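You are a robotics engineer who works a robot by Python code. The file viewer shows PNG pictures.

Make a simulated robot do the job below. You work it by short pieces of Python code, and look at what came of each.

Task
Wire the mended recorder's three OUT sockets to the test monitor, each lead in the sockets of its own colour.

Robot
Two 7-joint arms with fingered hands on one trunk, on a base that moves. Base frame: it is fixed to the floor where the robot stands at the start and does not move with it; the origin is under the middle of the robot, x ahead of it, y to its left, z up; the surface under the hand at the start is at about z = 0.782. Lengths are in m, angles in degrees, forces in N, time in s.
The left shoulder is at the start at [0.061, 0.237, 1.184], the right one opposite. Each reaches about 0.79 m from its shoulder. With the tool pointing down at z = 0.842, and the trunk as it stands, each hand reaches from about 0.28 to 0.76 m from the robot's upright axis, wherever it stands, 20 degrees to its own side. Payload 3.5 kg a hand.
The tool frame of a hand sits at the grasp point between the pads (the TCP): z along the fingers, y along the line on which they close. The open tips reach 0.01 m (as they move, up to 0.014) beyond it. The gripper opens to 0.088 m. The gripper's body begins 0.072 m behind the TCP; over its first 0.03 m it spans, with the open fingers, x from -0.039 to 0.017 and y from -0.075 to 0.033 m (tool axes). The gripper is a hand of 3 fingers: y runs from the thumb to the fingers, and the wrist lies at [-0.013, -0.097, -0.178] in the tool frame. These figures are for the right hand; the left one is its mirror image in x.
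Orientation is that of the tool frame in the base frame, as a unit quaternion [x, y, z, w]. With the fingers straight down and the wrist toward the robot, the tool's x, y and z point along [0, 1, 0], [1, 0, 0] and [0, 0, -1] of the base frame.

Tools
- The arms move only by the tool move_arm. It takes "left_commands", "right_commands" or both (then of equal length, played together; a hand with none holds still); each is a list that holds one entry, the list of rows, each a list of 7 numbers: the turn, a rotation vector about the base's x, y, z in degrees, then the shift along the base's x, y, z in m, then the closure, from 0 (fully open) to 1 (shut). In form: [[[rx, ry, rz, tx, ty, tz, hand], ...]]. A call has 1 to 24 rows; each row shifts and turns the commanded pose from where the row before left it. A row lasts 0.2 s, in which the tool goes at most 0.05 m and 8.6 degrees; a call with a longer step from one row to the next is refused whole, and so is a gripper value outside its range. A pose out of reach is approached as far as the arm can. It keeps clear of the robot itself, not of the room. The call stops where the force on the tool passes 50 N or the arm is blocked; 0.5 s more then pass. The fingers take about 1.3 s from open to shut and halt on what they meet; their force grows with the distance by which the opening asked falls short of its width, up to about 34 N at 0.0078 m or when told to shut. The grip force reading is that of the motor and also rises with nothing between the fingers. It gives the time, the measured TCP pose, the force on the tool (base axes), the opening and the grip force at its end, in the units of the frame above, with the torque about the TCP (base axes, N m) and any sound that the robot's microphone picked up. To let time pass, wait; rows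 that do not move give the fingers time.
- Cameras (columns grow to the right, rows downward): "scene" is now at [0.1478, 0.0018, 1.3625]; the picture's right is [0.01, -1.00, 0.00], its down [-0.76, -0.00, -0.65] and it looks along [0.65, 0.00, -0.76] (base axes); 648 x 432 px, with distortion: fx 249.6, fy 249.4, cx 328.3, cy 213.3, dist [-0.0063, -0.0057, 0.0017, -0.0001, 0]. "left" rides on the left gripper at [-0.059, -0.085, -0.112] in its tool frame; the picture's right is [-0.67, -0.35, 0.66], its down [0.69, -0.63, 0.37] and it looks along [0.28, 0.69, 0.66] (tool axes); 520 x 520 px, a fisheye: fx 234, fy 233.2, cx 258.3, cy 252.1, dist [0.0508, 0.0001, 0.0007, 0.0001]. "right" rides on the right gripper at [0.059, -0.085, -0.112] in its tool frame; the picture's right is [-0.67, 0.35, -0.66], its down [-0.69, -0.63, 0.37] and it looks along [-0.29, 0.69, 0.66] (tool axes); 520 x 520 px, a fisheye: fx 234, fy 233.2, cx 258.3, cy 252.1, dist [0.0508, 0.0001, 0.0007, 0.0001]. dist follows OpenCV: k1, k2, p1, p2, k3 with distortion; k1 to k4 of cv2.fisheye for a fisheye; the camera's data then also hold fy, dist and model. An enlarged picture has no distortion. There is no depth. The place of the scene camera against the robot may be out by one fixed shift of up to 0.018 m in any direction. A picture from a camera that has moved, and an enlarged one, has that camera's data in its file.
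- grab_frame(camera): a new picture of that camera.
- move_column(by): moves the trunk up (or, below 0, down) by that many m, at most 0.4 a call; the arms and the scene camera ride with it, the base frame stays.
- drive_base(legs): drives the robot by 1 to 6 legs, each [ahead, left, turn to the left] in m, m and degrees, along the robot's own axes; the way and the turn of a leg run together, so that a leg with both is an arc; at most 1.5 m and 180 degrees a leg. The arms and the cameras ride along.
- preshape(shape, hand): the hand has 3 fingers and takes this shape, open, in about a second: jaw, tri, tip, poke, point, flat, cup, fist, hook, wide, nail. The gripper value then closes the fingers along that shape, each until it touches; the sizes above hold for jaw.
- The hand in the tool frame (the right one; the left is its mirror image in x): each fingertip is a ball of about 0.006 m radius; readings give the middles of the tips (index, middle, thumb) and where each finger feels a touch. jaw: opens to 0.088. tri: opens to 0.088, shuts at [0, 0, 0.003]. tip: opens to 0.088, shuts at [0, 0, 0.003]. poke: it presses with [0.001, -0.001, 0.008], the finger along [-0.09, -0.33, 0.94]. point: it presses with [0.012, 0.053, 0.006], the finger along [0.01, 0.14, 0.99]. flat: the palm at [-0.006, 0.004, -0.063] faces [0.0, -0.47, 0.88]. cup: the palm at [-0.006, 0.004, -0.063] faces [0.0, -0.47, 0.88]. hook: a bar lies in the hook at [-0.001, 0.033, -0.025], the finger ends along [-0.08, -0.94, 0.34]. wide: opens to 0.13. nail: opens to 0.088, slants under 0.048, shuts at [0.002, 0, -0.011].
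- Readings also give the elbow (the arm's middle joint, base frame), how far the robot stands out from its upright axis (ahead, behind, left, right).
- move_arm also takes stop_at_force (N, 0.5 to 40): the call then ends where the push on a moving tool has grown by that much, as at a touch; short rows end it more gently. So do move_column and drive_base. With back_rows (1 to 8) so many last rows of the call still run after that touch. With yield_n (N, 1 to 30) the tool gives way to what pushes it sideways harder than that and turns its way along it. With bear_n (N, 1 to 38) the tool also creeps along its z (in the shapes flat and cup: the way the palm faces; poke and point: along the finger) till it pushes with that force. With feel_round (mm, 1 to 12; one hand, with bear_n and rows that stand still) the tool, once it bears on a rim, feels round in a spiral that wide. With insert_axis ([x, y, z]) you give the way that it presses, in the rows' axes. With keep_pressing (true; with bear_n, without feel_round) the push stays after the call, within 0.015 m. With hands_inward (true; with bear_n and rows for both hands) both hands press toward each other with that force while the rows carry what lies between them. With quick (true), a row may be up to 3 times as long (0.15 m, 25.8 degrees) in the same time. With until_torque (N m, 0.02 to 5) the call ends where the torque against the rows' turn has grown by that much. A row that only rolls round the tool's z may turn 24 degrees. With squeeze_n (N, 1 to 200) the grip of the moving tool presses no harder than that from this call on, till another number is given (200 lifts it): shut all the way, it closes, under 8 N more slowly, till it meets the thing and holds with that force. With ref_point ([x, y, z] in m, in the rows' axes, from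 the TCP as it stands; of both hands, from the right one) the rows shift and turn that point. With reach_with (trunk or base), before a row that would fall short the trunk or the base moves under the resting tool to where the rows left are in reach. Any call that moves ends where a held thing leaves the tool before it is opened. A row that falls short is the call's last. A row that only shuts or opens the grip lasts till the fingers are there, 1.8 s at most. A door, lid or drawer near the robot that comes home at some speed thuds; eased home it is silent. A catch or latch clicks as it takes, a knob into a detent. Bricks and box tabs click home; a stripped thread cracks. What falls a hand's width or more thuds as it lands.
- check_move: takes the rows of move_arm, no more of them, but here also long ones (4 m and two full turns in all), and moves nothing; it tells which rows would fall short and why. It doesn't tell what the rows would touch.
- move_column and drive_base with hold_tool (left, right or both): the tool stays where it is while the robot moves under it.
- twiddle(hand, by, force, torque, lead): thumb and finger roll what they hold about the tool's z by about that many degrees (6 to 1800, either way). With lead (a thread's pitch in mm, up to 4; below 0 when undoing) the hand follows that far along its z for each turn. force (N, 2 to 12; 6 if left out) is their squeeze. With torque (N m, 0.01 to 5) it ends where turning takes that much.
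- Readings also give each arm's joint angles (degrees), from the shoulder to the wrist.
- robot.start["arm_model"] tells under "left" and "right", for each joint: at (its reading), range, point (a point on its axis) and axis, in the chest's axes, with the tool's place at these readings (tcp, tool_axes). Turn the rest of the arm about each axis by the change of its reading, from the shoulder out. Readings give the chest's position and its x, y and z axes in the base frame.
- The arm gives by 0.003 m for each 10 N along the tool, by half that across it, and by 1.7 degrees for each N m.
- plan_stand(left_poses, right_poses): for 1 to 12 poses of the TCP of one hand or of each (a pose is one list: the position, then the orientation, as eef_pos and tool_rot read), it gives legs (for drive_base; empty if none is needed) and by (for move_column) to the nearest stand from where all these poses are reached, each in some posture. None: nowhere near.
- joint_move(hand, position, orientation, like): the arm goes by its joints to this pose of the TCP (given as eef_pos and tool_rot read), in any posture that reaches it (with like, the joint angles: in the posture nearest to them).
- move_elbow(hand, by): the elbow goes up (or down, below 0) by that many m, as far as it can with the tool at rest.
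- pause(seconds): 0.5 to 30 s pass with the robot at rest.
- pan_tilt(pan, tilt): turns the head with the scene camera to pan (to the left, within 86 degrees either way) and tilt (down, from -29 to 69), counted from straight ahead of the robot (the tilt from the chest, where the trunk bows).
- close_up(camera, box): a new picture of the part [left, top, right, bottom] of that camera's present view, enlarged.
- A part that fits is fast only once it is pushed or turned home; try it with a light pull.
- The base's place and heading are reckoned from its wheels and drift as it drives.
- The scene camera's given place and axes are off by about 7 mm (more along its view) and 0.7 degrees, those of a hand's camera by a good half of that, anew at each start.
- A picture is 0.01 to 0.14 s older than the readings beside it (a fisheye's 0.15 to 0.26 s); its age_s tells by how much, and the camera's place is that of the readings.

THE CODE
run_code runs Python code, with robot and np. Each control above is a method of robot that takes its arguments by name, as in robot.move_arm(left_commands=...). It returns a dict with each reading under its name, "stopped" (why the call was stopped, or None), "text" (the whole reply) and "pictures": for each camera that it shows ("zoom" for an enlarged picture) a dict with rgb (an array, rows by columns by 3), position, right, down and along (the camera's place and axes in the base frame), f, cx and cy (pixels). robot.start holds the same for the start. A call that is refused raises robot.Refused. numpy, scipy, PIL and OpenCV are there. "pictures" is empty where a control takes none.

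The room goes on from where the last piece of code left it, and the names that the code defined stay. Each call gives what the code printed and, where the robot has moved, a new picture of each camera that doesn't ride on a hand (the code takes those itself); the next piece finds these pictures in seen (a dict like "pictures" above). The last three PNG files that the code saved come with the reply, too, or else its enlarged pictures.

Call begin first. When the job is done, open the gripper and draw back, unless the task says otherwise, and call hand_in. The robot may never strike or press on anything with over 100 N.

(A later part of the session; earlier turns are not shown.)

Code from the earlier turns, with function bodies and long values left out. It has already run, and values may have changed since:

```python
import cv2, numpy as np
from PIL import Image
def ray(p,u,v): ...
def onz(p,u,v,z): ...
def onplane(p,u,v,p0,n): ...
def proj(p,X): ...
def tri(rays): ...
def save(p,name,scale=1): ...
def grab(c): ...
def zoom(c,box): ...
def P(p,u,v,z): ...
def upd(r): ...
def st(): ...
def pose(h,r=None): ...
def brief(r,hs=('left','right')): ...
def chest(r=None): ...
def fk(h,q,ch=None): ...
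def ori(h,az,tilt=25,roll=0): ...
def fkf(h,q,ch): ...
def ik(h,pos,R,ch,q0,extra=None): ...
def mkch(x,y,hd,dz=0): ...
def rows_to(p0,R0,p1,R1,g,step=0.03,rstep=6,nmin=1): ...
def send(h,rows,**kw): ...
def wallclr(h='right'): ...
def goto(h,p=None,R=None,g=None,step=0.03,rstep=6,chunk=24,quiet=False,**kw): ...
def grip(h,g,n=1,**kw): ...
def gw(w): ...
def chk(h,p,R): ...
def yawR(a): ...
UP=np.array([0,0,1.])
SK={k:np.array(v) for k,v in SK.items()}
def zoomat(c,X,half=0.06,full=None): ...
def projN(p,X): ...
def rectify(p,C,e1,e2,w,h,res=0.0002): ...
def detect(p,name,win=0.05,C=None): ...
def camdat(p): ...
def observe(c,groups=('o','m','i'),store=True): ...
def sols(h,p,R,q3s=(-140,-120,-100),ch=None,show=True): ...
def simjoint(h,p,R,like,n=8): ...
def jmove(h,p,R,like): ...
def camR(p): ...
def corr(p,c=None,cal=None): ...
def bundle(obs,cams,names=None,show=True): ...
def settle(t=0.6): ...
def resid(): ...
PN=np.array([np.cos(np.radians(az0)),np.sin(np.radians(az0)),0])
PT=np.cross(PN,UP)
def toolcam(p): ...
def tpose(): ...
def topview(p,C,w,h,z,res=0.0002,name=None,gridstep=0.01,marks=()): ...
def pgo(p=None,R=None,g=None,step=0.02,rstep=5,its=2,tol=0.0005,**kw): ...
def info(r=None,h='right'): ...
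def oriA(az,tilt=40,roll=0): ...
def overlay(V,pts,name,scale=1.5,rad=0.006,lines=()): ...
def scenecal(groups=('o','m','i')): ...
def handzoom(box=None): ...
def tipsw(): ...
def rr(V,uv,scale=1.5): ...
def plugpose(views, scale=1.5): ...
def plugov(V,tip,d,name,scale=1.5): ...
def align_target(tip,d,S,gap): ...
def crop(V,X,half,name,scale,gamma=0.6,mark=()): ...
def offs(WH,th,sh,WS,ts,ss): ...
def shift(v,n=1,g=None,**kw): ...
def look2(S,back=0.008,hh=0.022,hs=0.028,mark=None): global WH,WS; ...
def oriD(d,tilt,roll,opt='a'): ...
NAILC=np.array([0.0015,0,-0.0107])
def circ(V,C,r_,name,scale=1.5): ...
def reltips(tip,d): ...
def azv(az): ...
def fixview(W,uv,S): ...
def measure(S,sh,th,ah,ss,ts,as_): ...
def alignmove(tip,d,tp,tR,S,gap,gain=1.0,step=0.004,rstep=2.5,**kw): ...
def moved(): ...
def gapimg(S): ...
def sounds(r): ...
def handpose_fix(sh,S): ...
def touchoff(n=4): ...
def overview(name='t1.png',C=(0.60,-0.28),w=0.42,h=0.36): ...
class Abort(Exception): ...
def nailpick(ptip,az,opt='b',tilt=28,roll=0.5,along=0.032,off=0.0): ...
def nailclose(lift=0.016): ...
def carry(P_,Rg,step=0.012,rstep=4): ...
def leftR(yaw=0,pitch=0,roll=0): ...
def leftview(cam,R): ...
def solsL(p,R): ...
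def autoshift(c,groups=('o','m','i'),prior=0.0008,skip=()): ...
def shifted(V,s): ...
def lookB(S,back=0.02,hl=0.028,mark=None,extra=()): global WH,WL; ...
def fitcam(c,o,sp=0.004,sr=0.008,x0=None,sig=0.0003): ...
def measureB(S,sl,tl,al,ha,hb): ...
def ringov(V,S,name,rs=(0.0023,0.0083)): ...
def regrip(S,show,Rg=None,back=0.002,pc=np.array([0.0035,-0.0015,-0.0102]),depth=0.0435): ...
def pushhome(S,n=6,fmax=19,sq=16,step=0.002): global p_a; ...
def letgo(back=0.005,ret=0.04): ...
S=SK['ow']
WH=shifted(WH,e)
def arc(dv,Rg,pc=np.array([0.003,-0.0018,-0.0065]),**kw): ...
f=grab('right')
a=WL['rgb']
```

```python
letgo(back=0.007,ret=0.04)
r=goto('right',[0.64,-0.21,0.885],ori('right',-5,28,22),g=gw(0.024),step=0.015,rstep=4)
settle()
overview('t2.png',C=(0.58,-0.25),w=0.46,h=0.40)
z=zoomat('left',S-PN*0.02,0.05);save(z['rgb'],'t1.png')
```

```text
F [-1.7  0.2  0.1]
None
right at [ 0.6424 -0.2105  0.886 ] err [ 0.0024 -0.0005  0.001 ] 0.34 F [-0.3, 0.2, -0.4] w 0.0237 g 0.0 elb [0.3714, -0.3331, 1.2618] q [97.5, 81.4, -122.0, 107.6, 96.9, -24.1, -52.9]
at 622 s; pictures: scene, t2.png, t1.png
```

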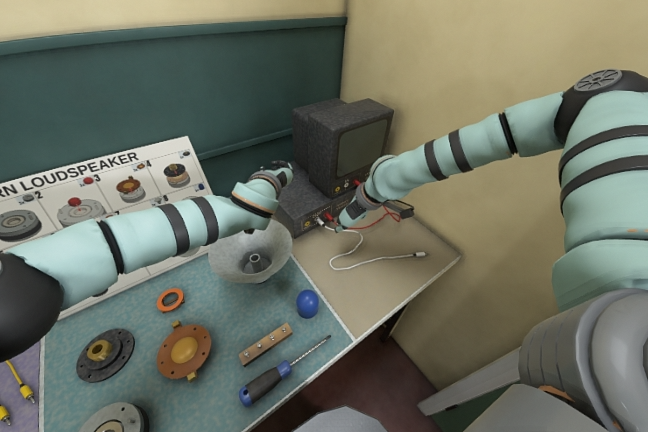

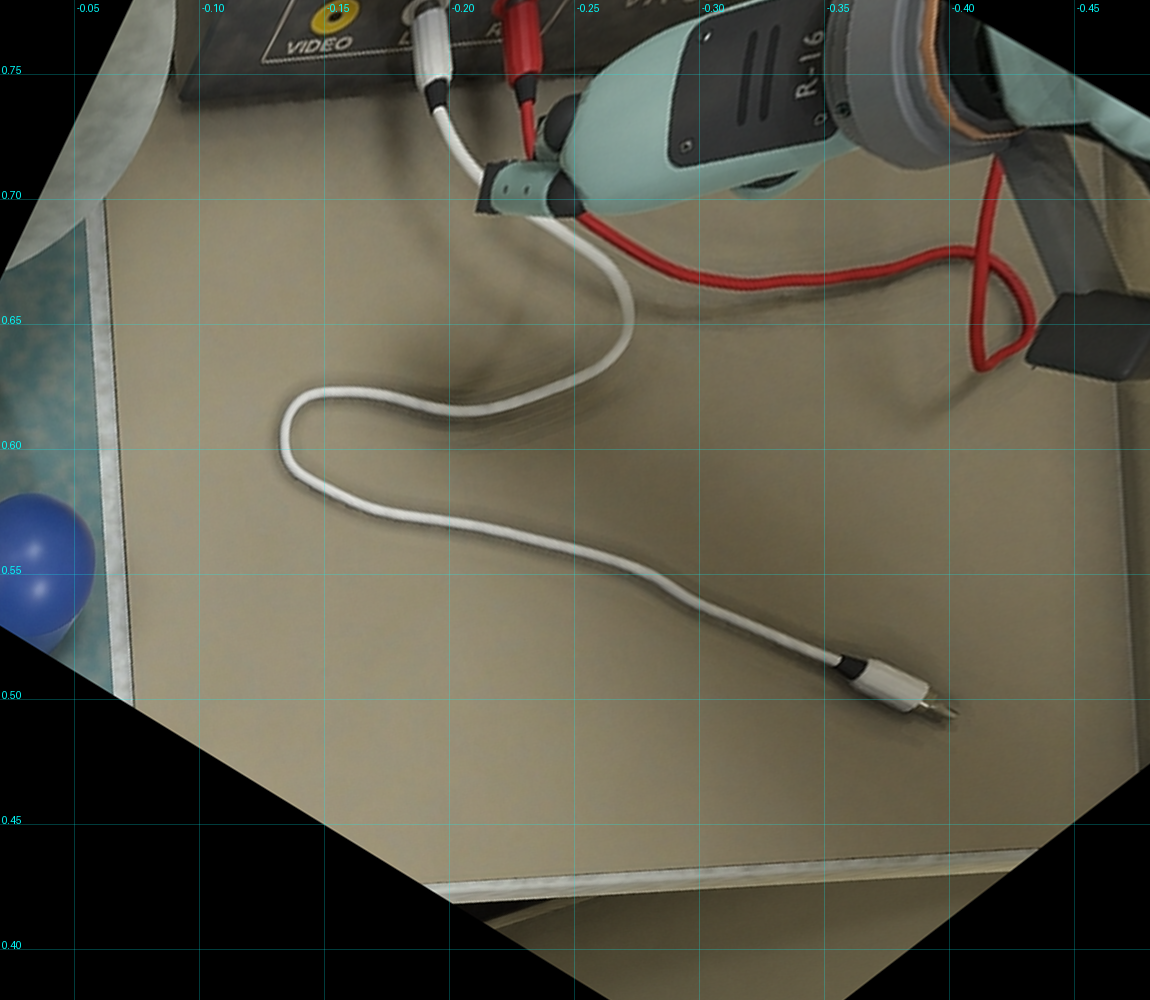

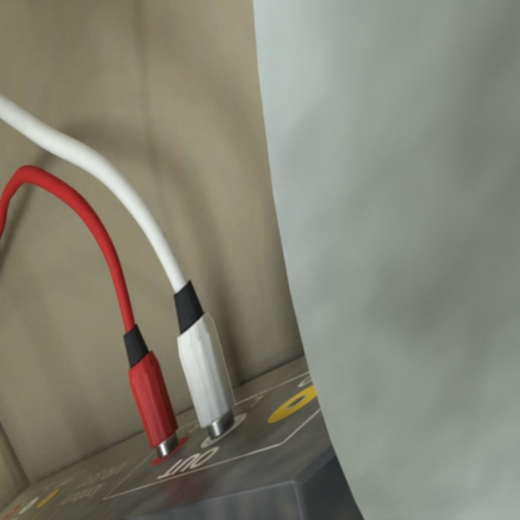

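```python
q=simjoint('right',[0.61,-0.25,0.875],ori('right',-70,28,0.5),[100,80,-138,115,25,-48,90],n=5)
r=jmove('right',[0.61,-0.25,0.875],ori('right',-70,28,0.5),q)
r=goto('right',[0.55,-0.33,0.83],ori('right',-100,28,0.5),step=0.02,rstep=5,chunk=3)
r=upd(robot.move_elbow(hand='right',by=0.03));print(r['right_elbow'],r['right_joint angles'])
Rg=ori('right',-110,28,0.5)
r=goto('right',np.array([0.507,-0.374,0.816])-Rg.apply(NAILC),Rg,step=0.015,rstep=4,chunk=2)
settle()
V=zoomat('right',np.array([0.505,-0.38,0.788]),0.06)
topview(V,(0.505,-0.375),0.10,0.10,0.788,0.00014,'t1.png',0.01,marks=tipsw())
print(tipsw().round(4))
```

```text
target [ 100.   81. -135.  120.   22.  -50.   93.] 0.0 0.0
 tcp [ 0.639 -0.211  0.889] cam [ 0.53  -0.253  0.987] wr [ 0.564 -0.232  1.077] elb [ 0.371 -0.338  1.261]
 tcp [ 0.611 -0.233  0.872] cam [ 0.502 -0.239  0.979] wr [ 0.548 -0.227  1.065] elb [ 0.37  -0.339  1.262]
 tcp [ 0.597 -0.252  0.865] cam [ 0.488 -0.222  0.967] wr [ 0.531 -0.223  1.055] elb [ 0.369 -0.339  1.262]
 tcp [ 0.598 -0.259  0.866] cam [ 0.486 -0.203  0.953] wr [ 0.514 -0.219  1.047] elb [ 0.368 -0.339  1.263]
 tcp [ 0.61  -0.25   0.875] cam [ 0.495 -0.181  0.947] wr [ 0.496 -0.215  1.039] elb [ 0.367 -0.34   1.264]
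t 624.5 stopped None
right [0.6106, -0.25, 0.8755] [0.557, 0.795, -0.143, 0.194] F [0.2, 0.7, 0.2] M [0.01, 0.0, 0.01] w 0.0237 g 0.0 elb [0.3558, -0.342, 1.259] q [96.8, 84.1, -130.2, 120.9, 24.6, -50.4, 88.6]
right at [ 0.5488 -0.3314  0.8281] err [-0.0012 -0.0014 -0.0019] 0.24 F [-0.3, 0.7, -0.4] w 0.0237 g 0.1 elb [0.3355, -0.36, 1.2222] q [78.5, 86.5, -119.9, 117.7, 34.2, -69.2, 109.0]
[0.3721, -0.337, 1.2496] [94.5, 78.6, -142.5, 116.3, 31.2, -65.6, 121.3]
right at [ 0.5032 -0.3799  0.8076] err [-0.0016  0.      0.0003] 0.17 F [-0.4, 0.1, 0.4] w 0.0237 g 0.1 elb [0.3122, -0.3676, 1.2179] q [76.8, 90.5, -124.6, 116.4, 32.6, -68.4, 116.7]
[[ 0.5238 -0.3787  0.8165]
 [ 0.5057 -0.3674  0.8458]
 [ 0.4883 -0.3669  0.8172]]
at 631 s; pictures: scene, t1.png
```

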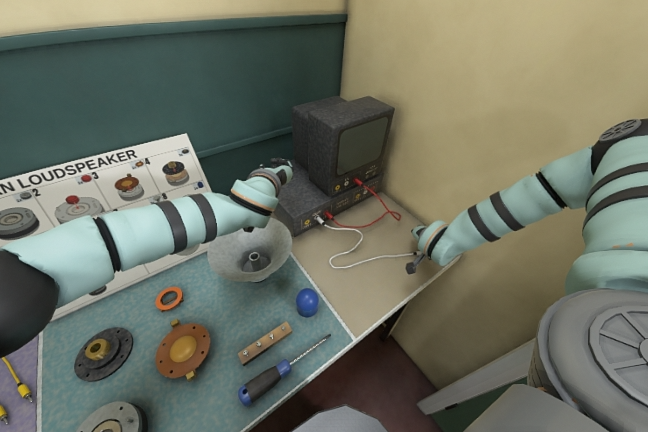

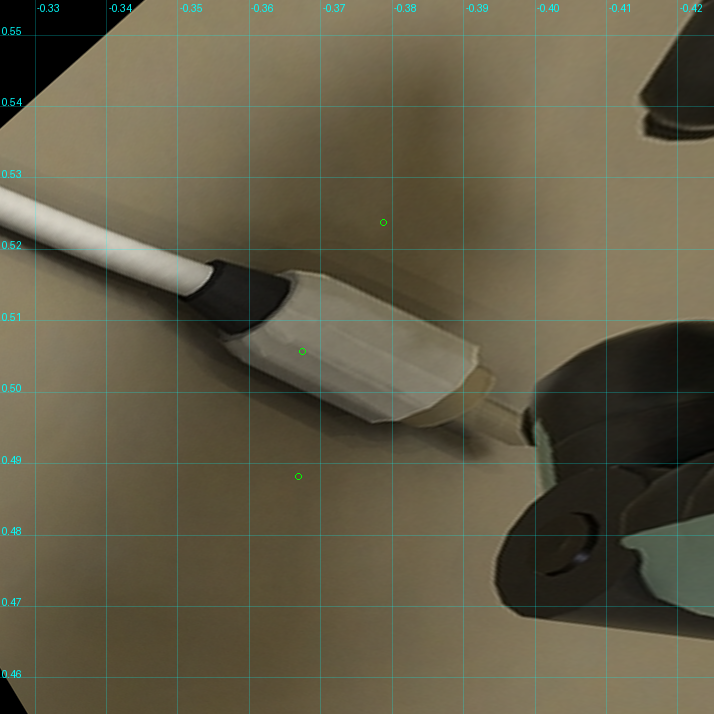

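```python
r=upd(robot.move_elbow(hand='right',by=0.02));print(r['right_elbow'],r['right_joint angles'])
gp=nailpick((0.4941,-0.4001),-114,along=0.031)
if tipsw()[0][2]<0.7912:
    nailclose();print(st()['right_width'],st()['right_grip_force'])
```

```text
[0.3469, -0.3536, 1.2364] [87.8, 84.5, -140.8, 114.5, 30.6, -66.0, 125.2]
at [ 0.5035 -0.3776  0.7995] err mm [-0.5 -0.   0.2] 0.12 F [-0.17, -0.27, -0.21] w 0.0237 g 0.1 elb [0.3476, -0.3535, 1.224] q [84.7, 83.7, -136.6, 113.8, 35.2, -69.2, 126.6]
at [ 0.505  -0.3772  0.7887] err mm [1.  0.3 0.4] 0.2 F [-0.2, 0.13, -0.13] w 0.0237 g 0.0 elb [0.3479, -0.3558, 1.2145] q [80.3, 83.1, -132.5, 112.4, 34.7, -69.6, 126.4]
stopped in row 11 (right hand): the force on the tool changed by as much as was asked; the commanded pose now lies on the row's line, as far along as the tool got
[[0.5223, -0.379, 0.7883], [0.5058, -0.3665, 0.8185], [0.4885, -0.3649, 0.7899]] [[0.0047, 0.0152, -0.0041], None, None] [-0.7, -0.3, 1.54]
[[0.5143, -0.3747, 0.7882], [0.506, -0.3658, 0.8207], [0.4963, -0.3662, 0.7902]] 0.0086 [1.5, -0.71, 2.45]
None
touch-centre (tool) mm [[-1.7, -3.6, 0.0], [-0.8, 4.5, 1.8]] axial [-3.9  3.2] perp up [ 0.4 -0.6] [[0.0036, 0.0074, -0.01], [-0.008, -0.0029, -0.0458], [0.0025, -0.0119, -0.0126]] F [-0.2 -0.2 -0.2]
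0.0067 3.9
at 642 s; pictures: scene, t1.png
```

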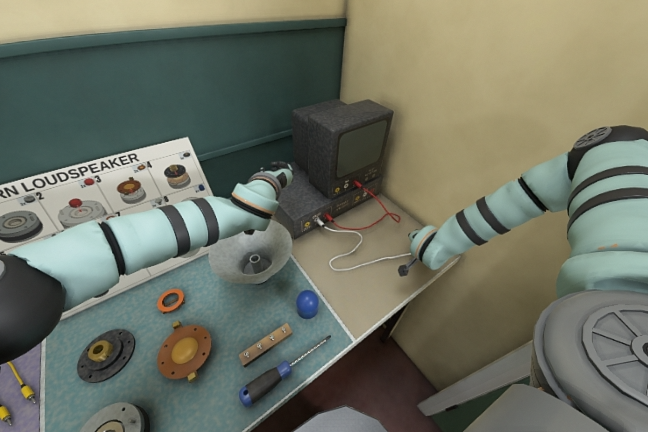

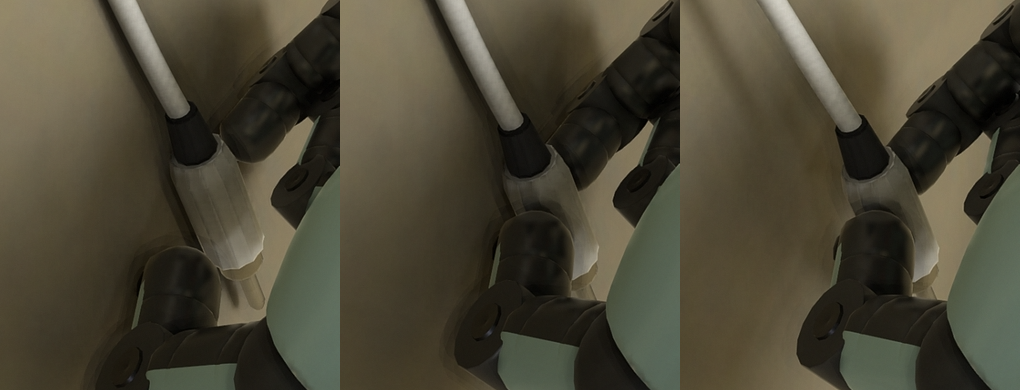

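```python
S=SK['mw']
WP=[([0.52,-0.36,0.82],(-105,28,2)),([0.55,-0.33,0.84],(-80,26,10)),([0.58,-0.30,0.865],(-55,25,22)),([0.62,-0.28,0.89],(-28,25,30)),([0.66,-0.275,0.905],(-5,26,32)),(S-PN*0.065-PT*0.004,(5.5,26,32))]
for q3 in (-135,-122):
    q=np.array(st()['right_joint angles'],float);print(q3)
    for P_,o in WP:
        R_=ori('right',*o);q,ep,er,pts=ik('right',np.array(P_)-R_.apply(NAILC),R_,chest(),q,extra=lambda q,pts:[(q[2]-q3)*0.02]);print(q.round(),round(ep,4),pts[3].round(3))
```

```text
-135
[  86.   85. -135.  114.   31.  -64.  117.] 0.0 [ 0.342 -0.359  1.23 ]
[  92.   88. -135.  113.   29.  -42.   83.] 0.0 [ 0.331 -0.36   1.249]
[ 100.   85. -135.  109.   58.  -33.   31.] 0.0 [ 0.352 -0.347  1.266]
[ 105.   79. -135.  104.   86.  -31.  -18.] 0.0 [ 0.377 -0.328  1.279]
[ 106.   76. -135.   95.  115.  -27.  -69.] 0.0 [ 0.392 -0.317  1.282]
[ 103.   70. -135.   83.  143.  -30. -104.] 0.0 [ 0.416 -0.302  1.269]
-122
[  76.   88. -122.  115.   33.  -66.  111.] 0.0 [ 0.322 -0.369  1.217]
[  82.   91. -122.  114.   33.  -44.   76.] 0.0 [ 0.315 -0.369  1.235]
[  90.   88. -122.  110.   62.  -38.   26.] 0.0 [ 0.337 -0.358  1.249]
[  96.   83. -122.  104.   86.  -38.  -19.] 0.0 [ 0.363 -0.343  1.259]
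[  98.   79. -122.   96.  109.  -34.  -64.] 0.0 [ 0.379 -0.333  1.262]
[  96.   74. -122.   83.  131.  -36.  -94.] 0.0 [ 0.402 -0.319  1.25 ]
at 642 s; pictures: none, as the robot has not moved
```

```python
ims=[]
for P_,o in WP[:4]:
    carry(P_,ori('right',*o));settle();ims.append(handzoom()['rgb'][60:450,180:520])
save(np.hstack(ims),'t1.png')
overview('t2.png',C=(0.58,-0.25),w=0.46,h=0.40)
```

```text
w 0.0067 g 3.7 F [0.5, 0.2, -0.2] elb [0.3218, -0.3661, 1.2198] q [76.1, 88.9, -122.8, 115.8, 31.9, -66.6, 112.4]
w 0.0067 g 3.6 F [0.6, -0.5, -0.3] elb [0.3133, -0.3647, 1.2442] q [84.7, 91.4, -125.5, 114.5, 31.4, -43.9, 77.6]
w 0.0067 g 3.7 F [-0.4, 0.0, -0.2] elb [0.3331, -0.3568, 1.2563] q [92.2, 89.2, -123.7, 111.3, 61.8, -37.9, 26.1]
w 0.0067 g 3.8 F [1.1, 0.4, 0.0] elb [0.3607, -0.3395, 1.2644] q [99.6, 83.3, -125.4, 105.4, 84.9, -36.3, -18.2]
at 651 s; pictures: scene, t1.png, t2.png
```

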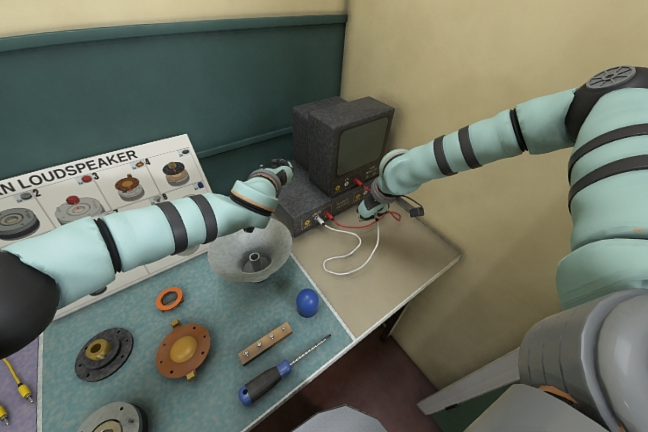

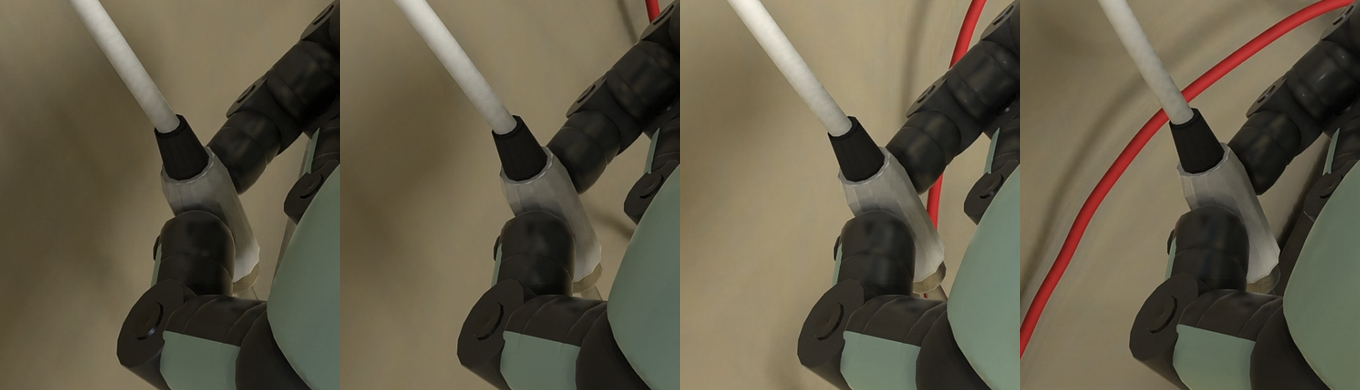

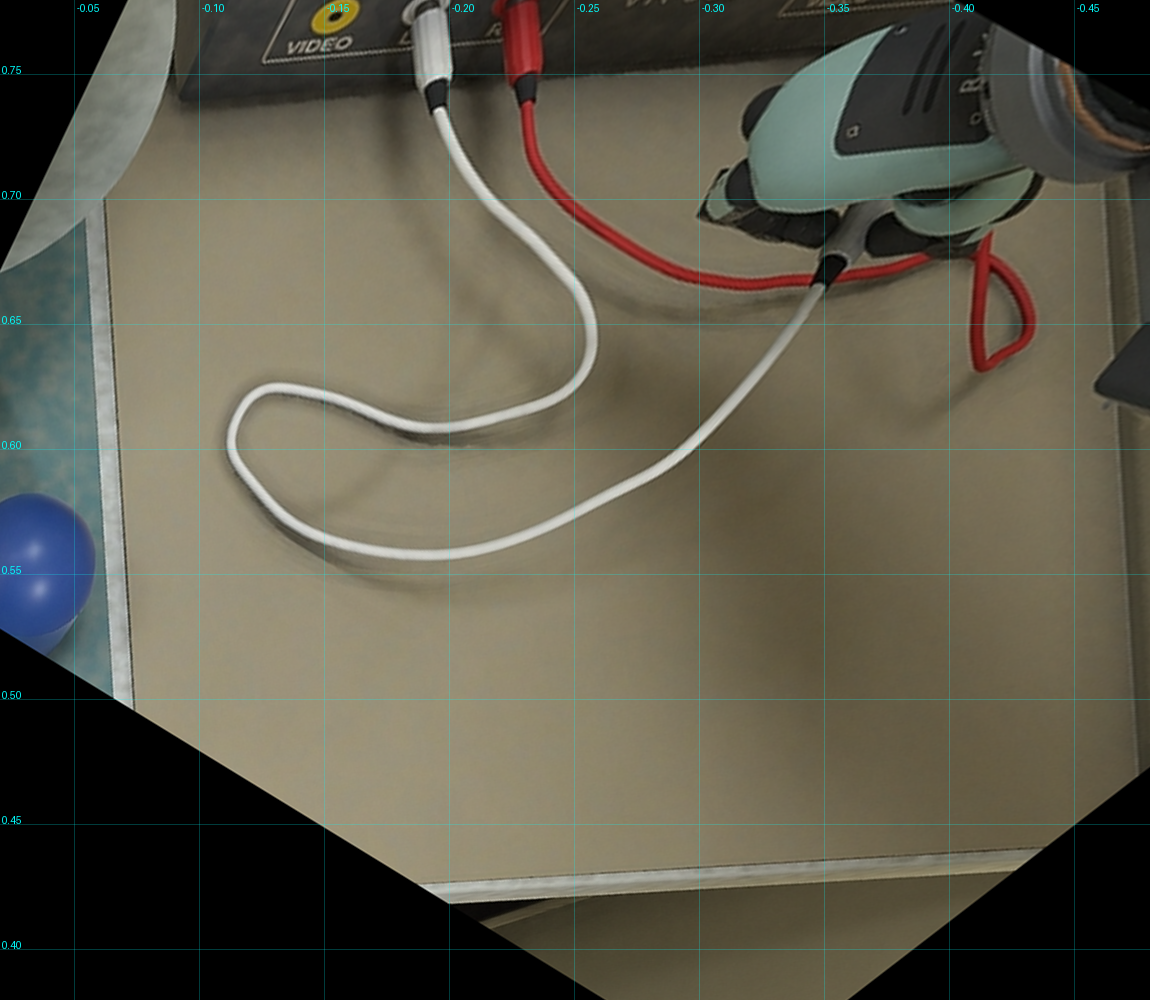

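```python
for P_,o in WP[4:]:
    carry(P_,ori('right',*o))
settle();touchoff(2)
lookB(S,back=0.025,hl=0.04)
f=grab('right');save(f['rgb'],'t3.png')
```

```text
w 0.0067 g 3.5 F [0.1, 0.9, -0.8] elb [0.3669, -0.3368, 1.2559] q [97.3, 82.6, -117.7, 98.4, 106.9, -38.6, -61.4]
w 0.006 g 3.7 F [0.2, 0.0, -0.3] elb [0.3887, -0.3328, 1.2291] q [89.3, 78.1, -109.1, 86.1, 122.3, -41.9, -86.3]
touch-centre (tool) mm [[-0.8, -3.6, -0.1], [-0.5, 4.6, 0.5]] axial [0.6 0.7] perp up [ 0.4 -0.2] [[0.0036, 0.0074, -0.01], [-0.008, -0.0029, -0.0458], [0.0026, -0.0118, -0.0117]] F [ 0.   0.  -0.3]
right ['iy', 'iw', 'ir']
  shift mm [-1.2  1.1 -1.1] res [0.2 0.1 0.2]
at 656 s; pictures: scene, t1.png, t2.png, t3.png
```

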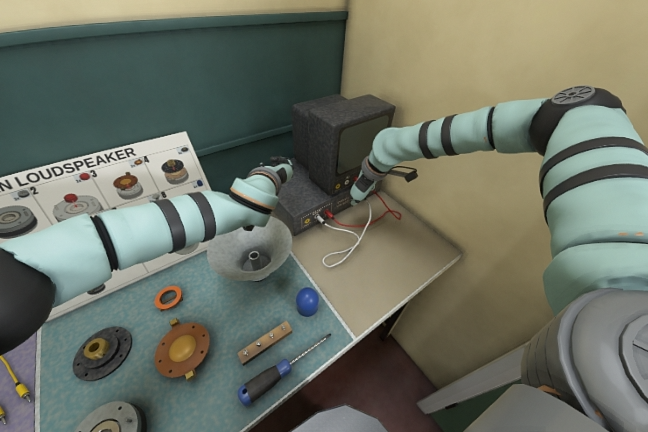

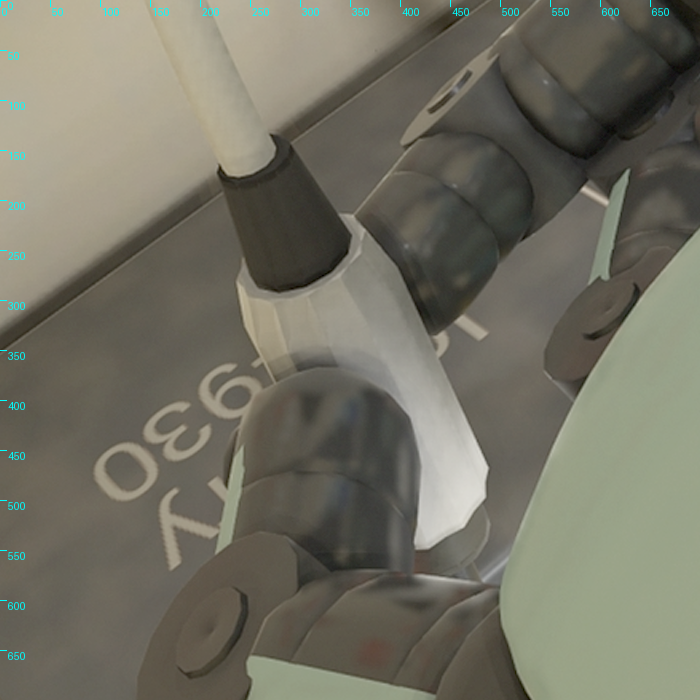

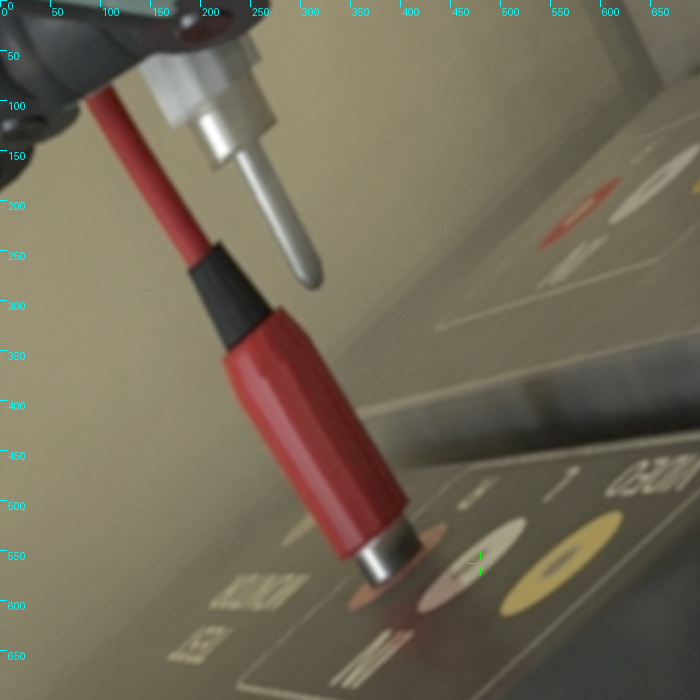

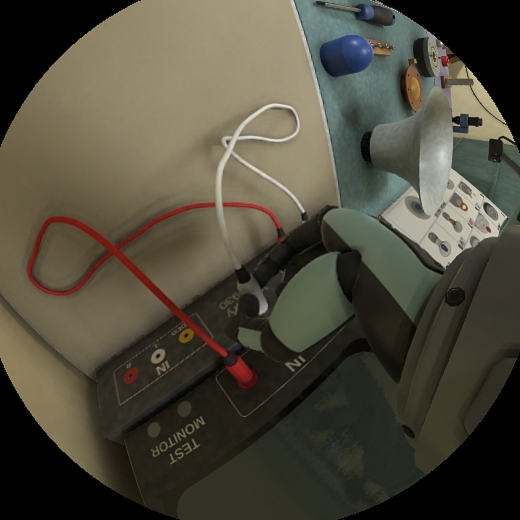

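```python
m=measureB(S,(471.5,565.5),(317,290),(246,145),(253,156),(461,570))
plugov(WH,m[0],m[1],'t3.png',1)
alignmove(*m,S,0.007,gain=0.8,stop_at_force=3)
lookB(S,back=0.012,hl=0.025)
```

```text
tip-socket mm: axial -30.9 right -0.6 up -1.2 az 4.1 el 6.1 plane angle 88
in tool: tip [-0.0293 -0.0035  0.0049] d [-0.9283 -0.0728  0.3646] mid [ 0.0004 -0.0012 -0.0068]
None
[88.8, 71.8, -106.2, 75.1, 131.3, -52.9, -89.5] 0.006 3.6 [-0.01, 0.23, -0.11]
right ['iy', 'iw', 'ir']
  shift mm [-0.7 -0.6 -0.2] res [0.  0.  0.2]
at 659 s; pictures: scene, t3.png, t1.png, t2.png
```

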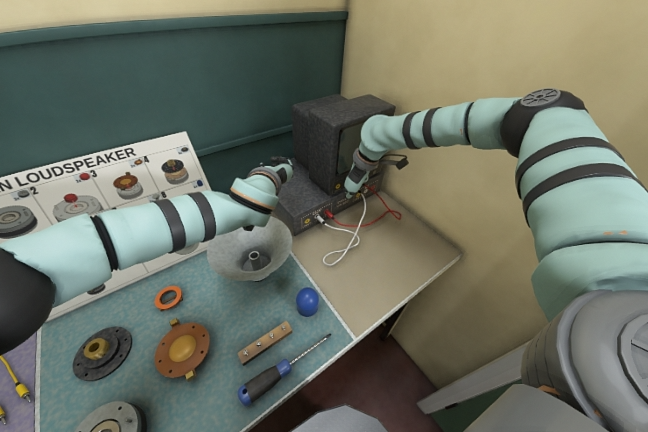

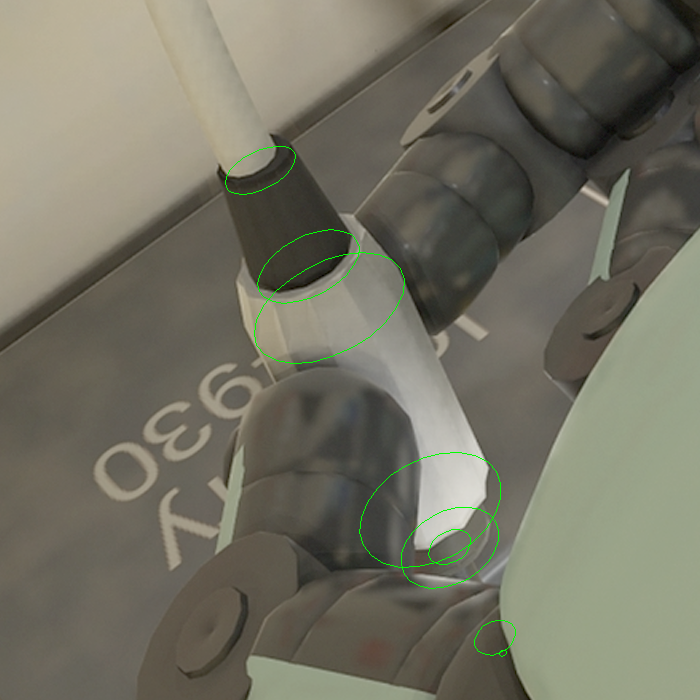

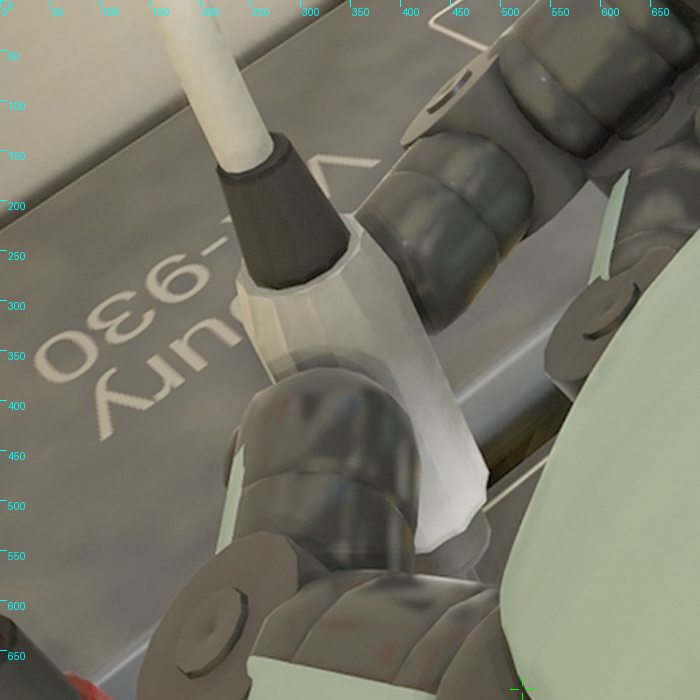

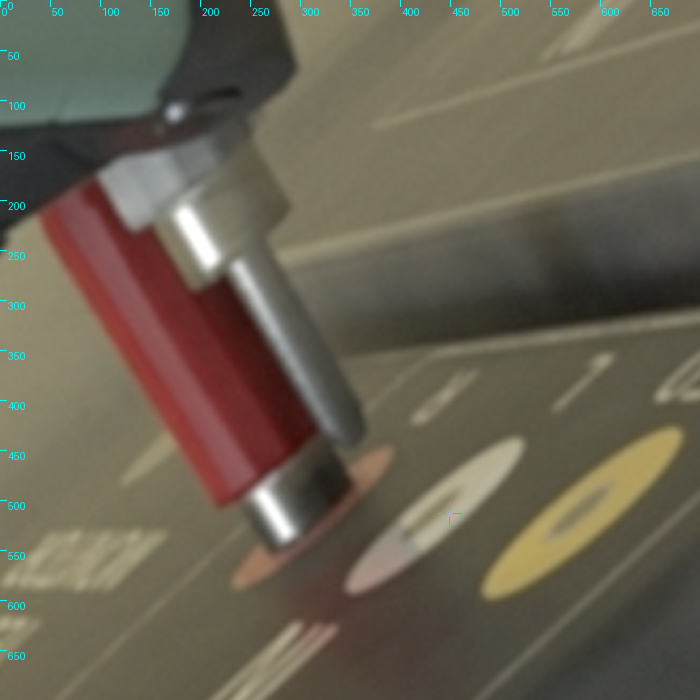

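```python
m=measureB(S,(434.5,515.5),(354,447),(242,250),(252,154),(459,570))
plugov(WH,m[0],m[1],'t1.png',1)
s=np.array(WH['position'])-np.array(grab('right')['position']);print(s)
Z=crop(shifted(zoomat('right',SK['mr']-PN*0.02,0.035),s),SK['mr']-PN*0.02,0.03,None,1);plugov(Z,SK['mr']+PN*0.013,PN,'t2.png',1)
Z['rgb']=np.array(Image.open('t2.png'));ringov(Z,SK['mr'],'t2.png')
```

```text
tip-socket mm: axial -6.6 right 1.0 up 2.1 az 5.0 el 2.3 plane angle 88
in tool: tip [-0.0292 -0.0044  0.0042] d [-0.9304 -0.0876  0.3559] mid [ 0.0006 -0.0016 -0.0072]
[-0.0007 -0.0006 -0.0002]
at 659 s; pictures: t1.png, t2.png
```

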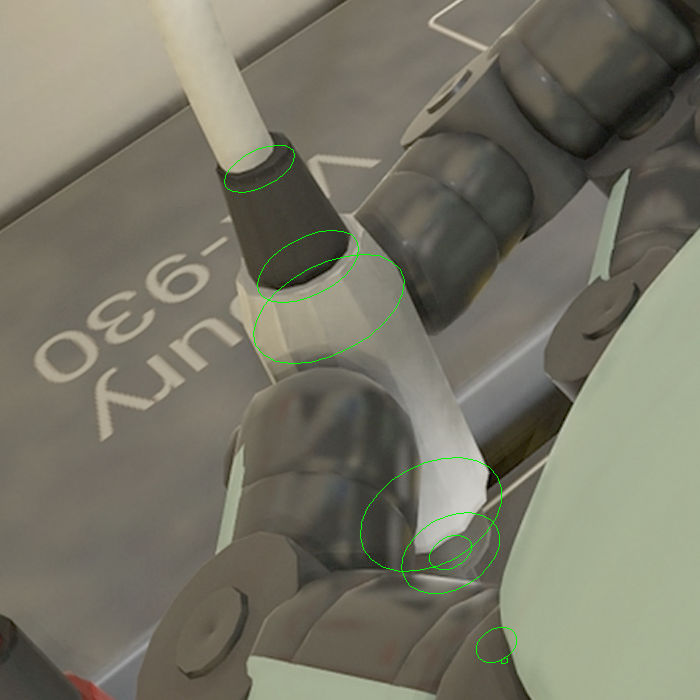

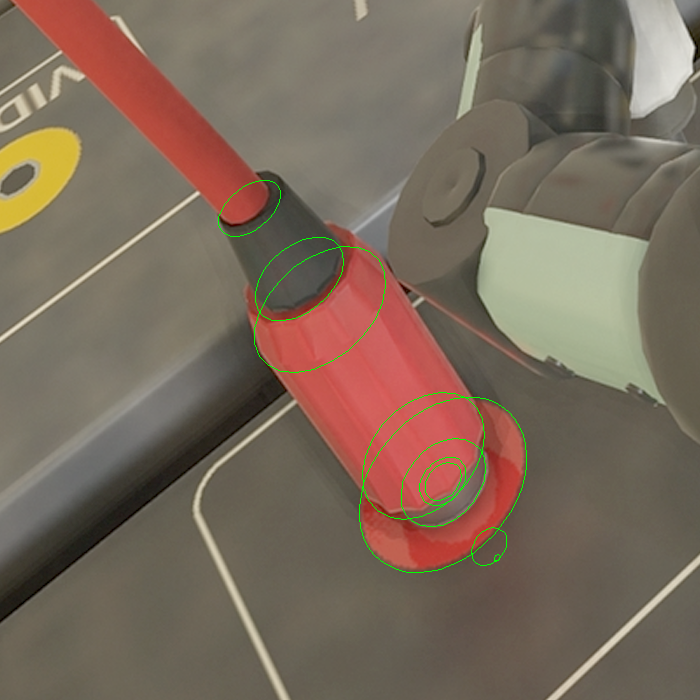

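```python
alignmove(*m,S,0.0025,gain=0.6,stop_at_force=3)
lookB(S,back=0.008,hl=0.02)
```

```text
None
[88.5, 70.0, -105.6, 71.9, 133.8, -56.0, -89.9] 0.006 4.0 [-0.06, 0.47, -0.43]
right ['iy', 'iw', 'ir']
  shift mm [-0.2 -1.7  0.4] res [0.1 0.1 0.2]
at 661 s; pictures: scene, t1.png, t2.png
```

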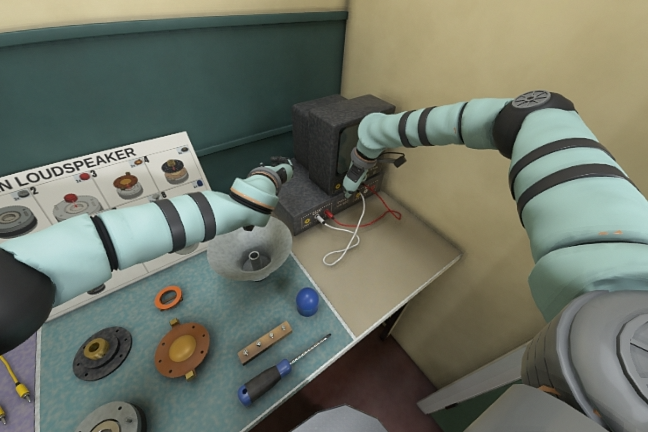

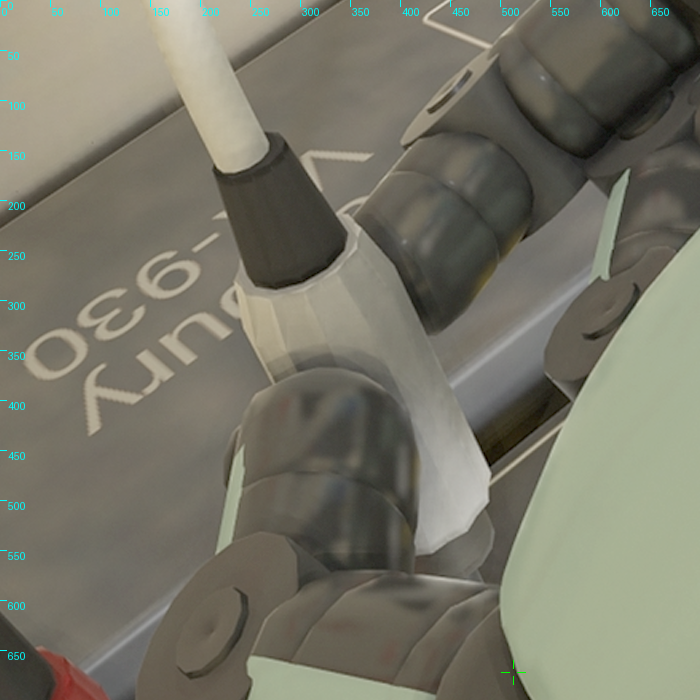

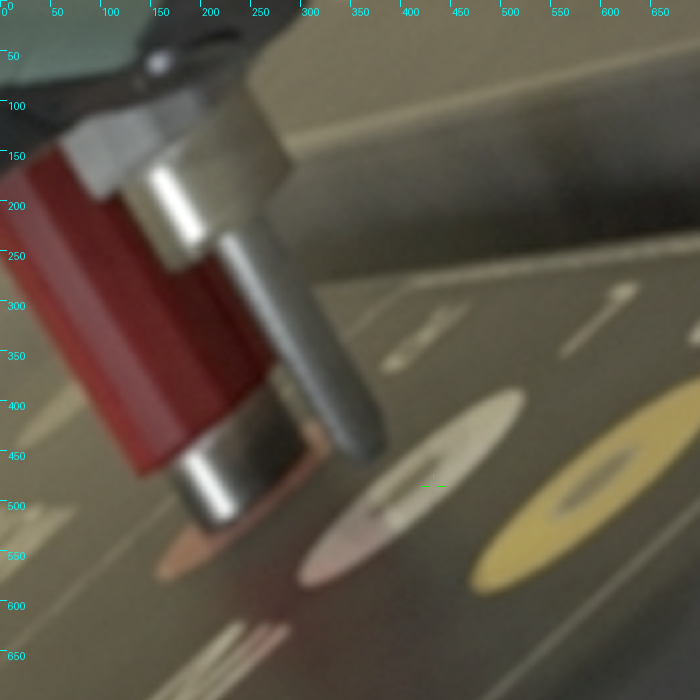

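```python
m=measureB(S,(412,487.5),(372,462),(237,222),(249,154),(462,570))
o=m[0]-S;lat=o-PN*(o@PN)
shift(-lat,1);settle()
p_a=tpose()[0]
r=shift(PN*0.006,6,stop_at_force=3);print(r['stopped'],sounds(r));settle();moved()
lookB(S,back=0.008,hl=0.02)
```

```text
tip-socket mm: axial -2.3 right 0.2 up 1.1 az 5.1 el 2.5 plane angle 88
in tool: tip [-0.0293 -0.0047  0.0035] d [-0.9385 -0.104   0.3293] mid [ 0.0007 -0.0014 -0.007 ]
None []
moved ax,right,up [ 5.4  0.3 -1.1] F ax,right,up [-1.4  0.1  0. ] w 0.006 g 3.8
right ['iy', 'iw', 'ir']
  shift mm [-0.7 -1.  -0. ] res [0.  0.1 0.2]
at 664 s; pictures: scene, t1.png, t2.png
```

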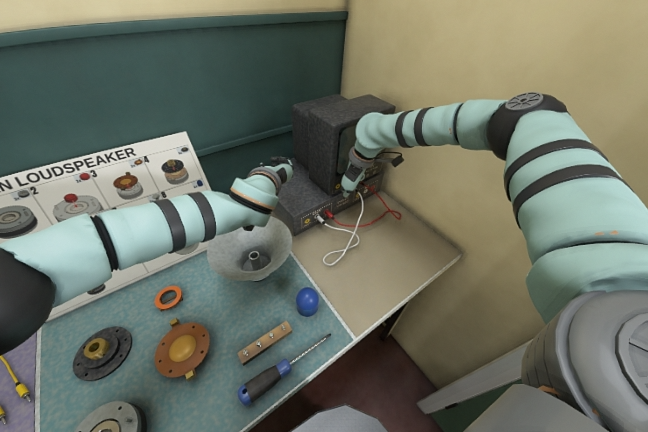

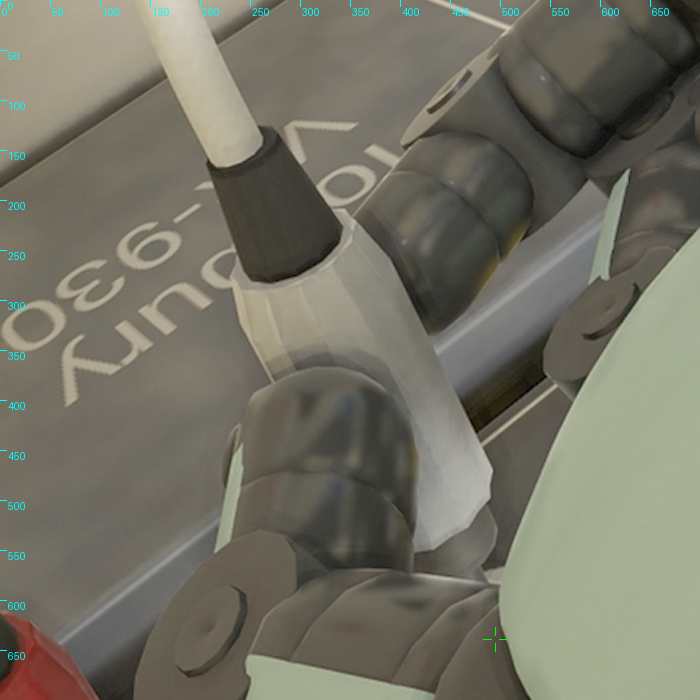

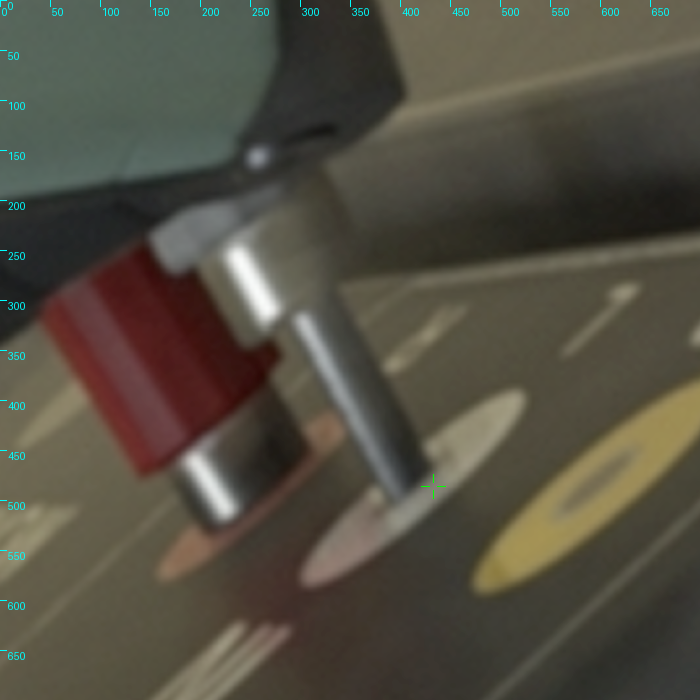

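```python
r=shift(PN*0.008,8,stop_at_force=7,squeeze_n=11);print(r['stopped'],sounds(r));settle();moved();touchoff(2)
print(st()['right_joint angles'])
lookB(S,back=0.012,hl=0.028)
plugov(WH,S+PN*0.008,PN,'t1.png',1)
z=zoomat('left',S-PN*0.04+UP*0.07,0.12);save(z['rgb'],'t3.png')
```

```text
None []
moved ax,right,up [12.1  1.6 -0.9] F ax,right,up [-4.3  0.8  0.4] w 0.0057 g 10.8
touch-centre (tool) mm [[0.2, -3.6, 0.7], [-1.5, 6.6, 0.6]] axial [0.4 1.2] perp up [-0.7  0. ] [[0.0048, 0.0074, -0.011], [-0.0083, -0.0017, -0.0496], [0.0029, -0.0132, -0.0105]] F [-4.6  0.7  0.1]
[87.5, 66.3, -105.6, 66.3, 136.4, -56.9, -92.1]
right ['oy', 'iy', 'iw', 'ir']
  shift mm [-0.4 -0.1  0.4] res [0.3 0.1 0.1 0.3]
at 668 s; pictures: scene, t2.png, t1.png, t3.png
```

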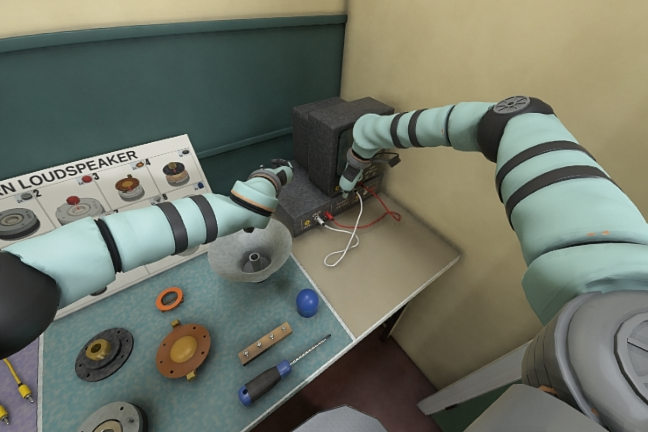

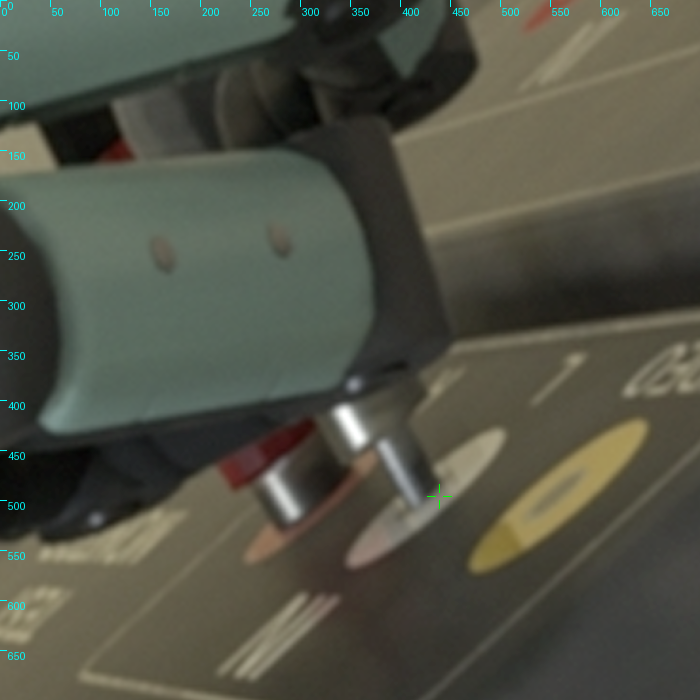

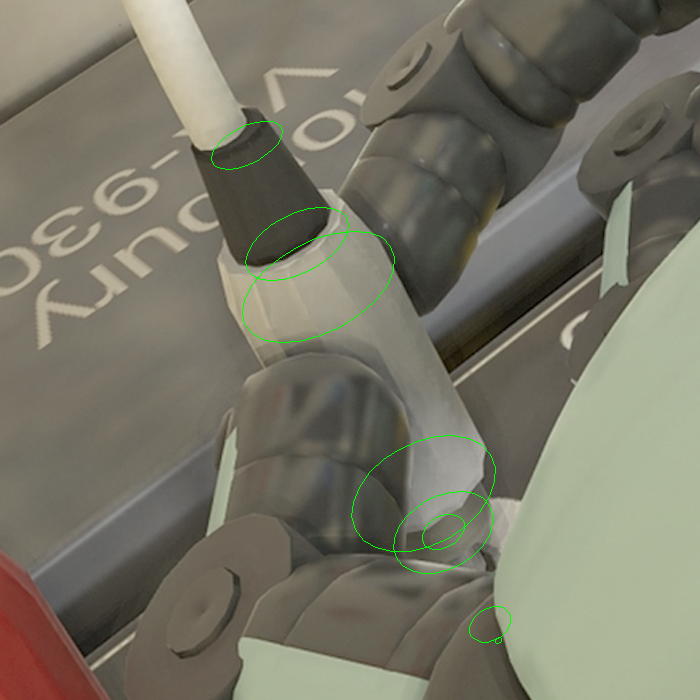

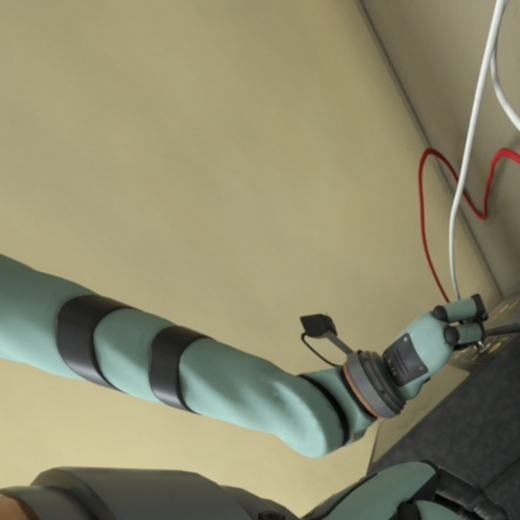

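```python
pushhome(S,n=2,fmax=10,sq=15)
lookB(S,back=0.012,hl=0.028)
plugov(WH,S+PN*0.009,PN,'t1.png',1)
```

```text
None [] moved ax,right,up [ 1.7 -0.1 -0.7] F ax,right,up [-7.5 -0.3 -1.4] w 0.0062 g 15.1
None [] moved ax,right,up [ 3.4 -1.1  0.9] F ax,right,up [-9.9  0.2 -1.1] w 0.0056 g 15.6
right ['oy', 'iy', 'iw', 'ir']
  shift mm [-1.7 -1.  -0.8] res [0.3 0.1 0.1 0.4]
at 670 s; pictures: scene, t2.png, t1.png
```

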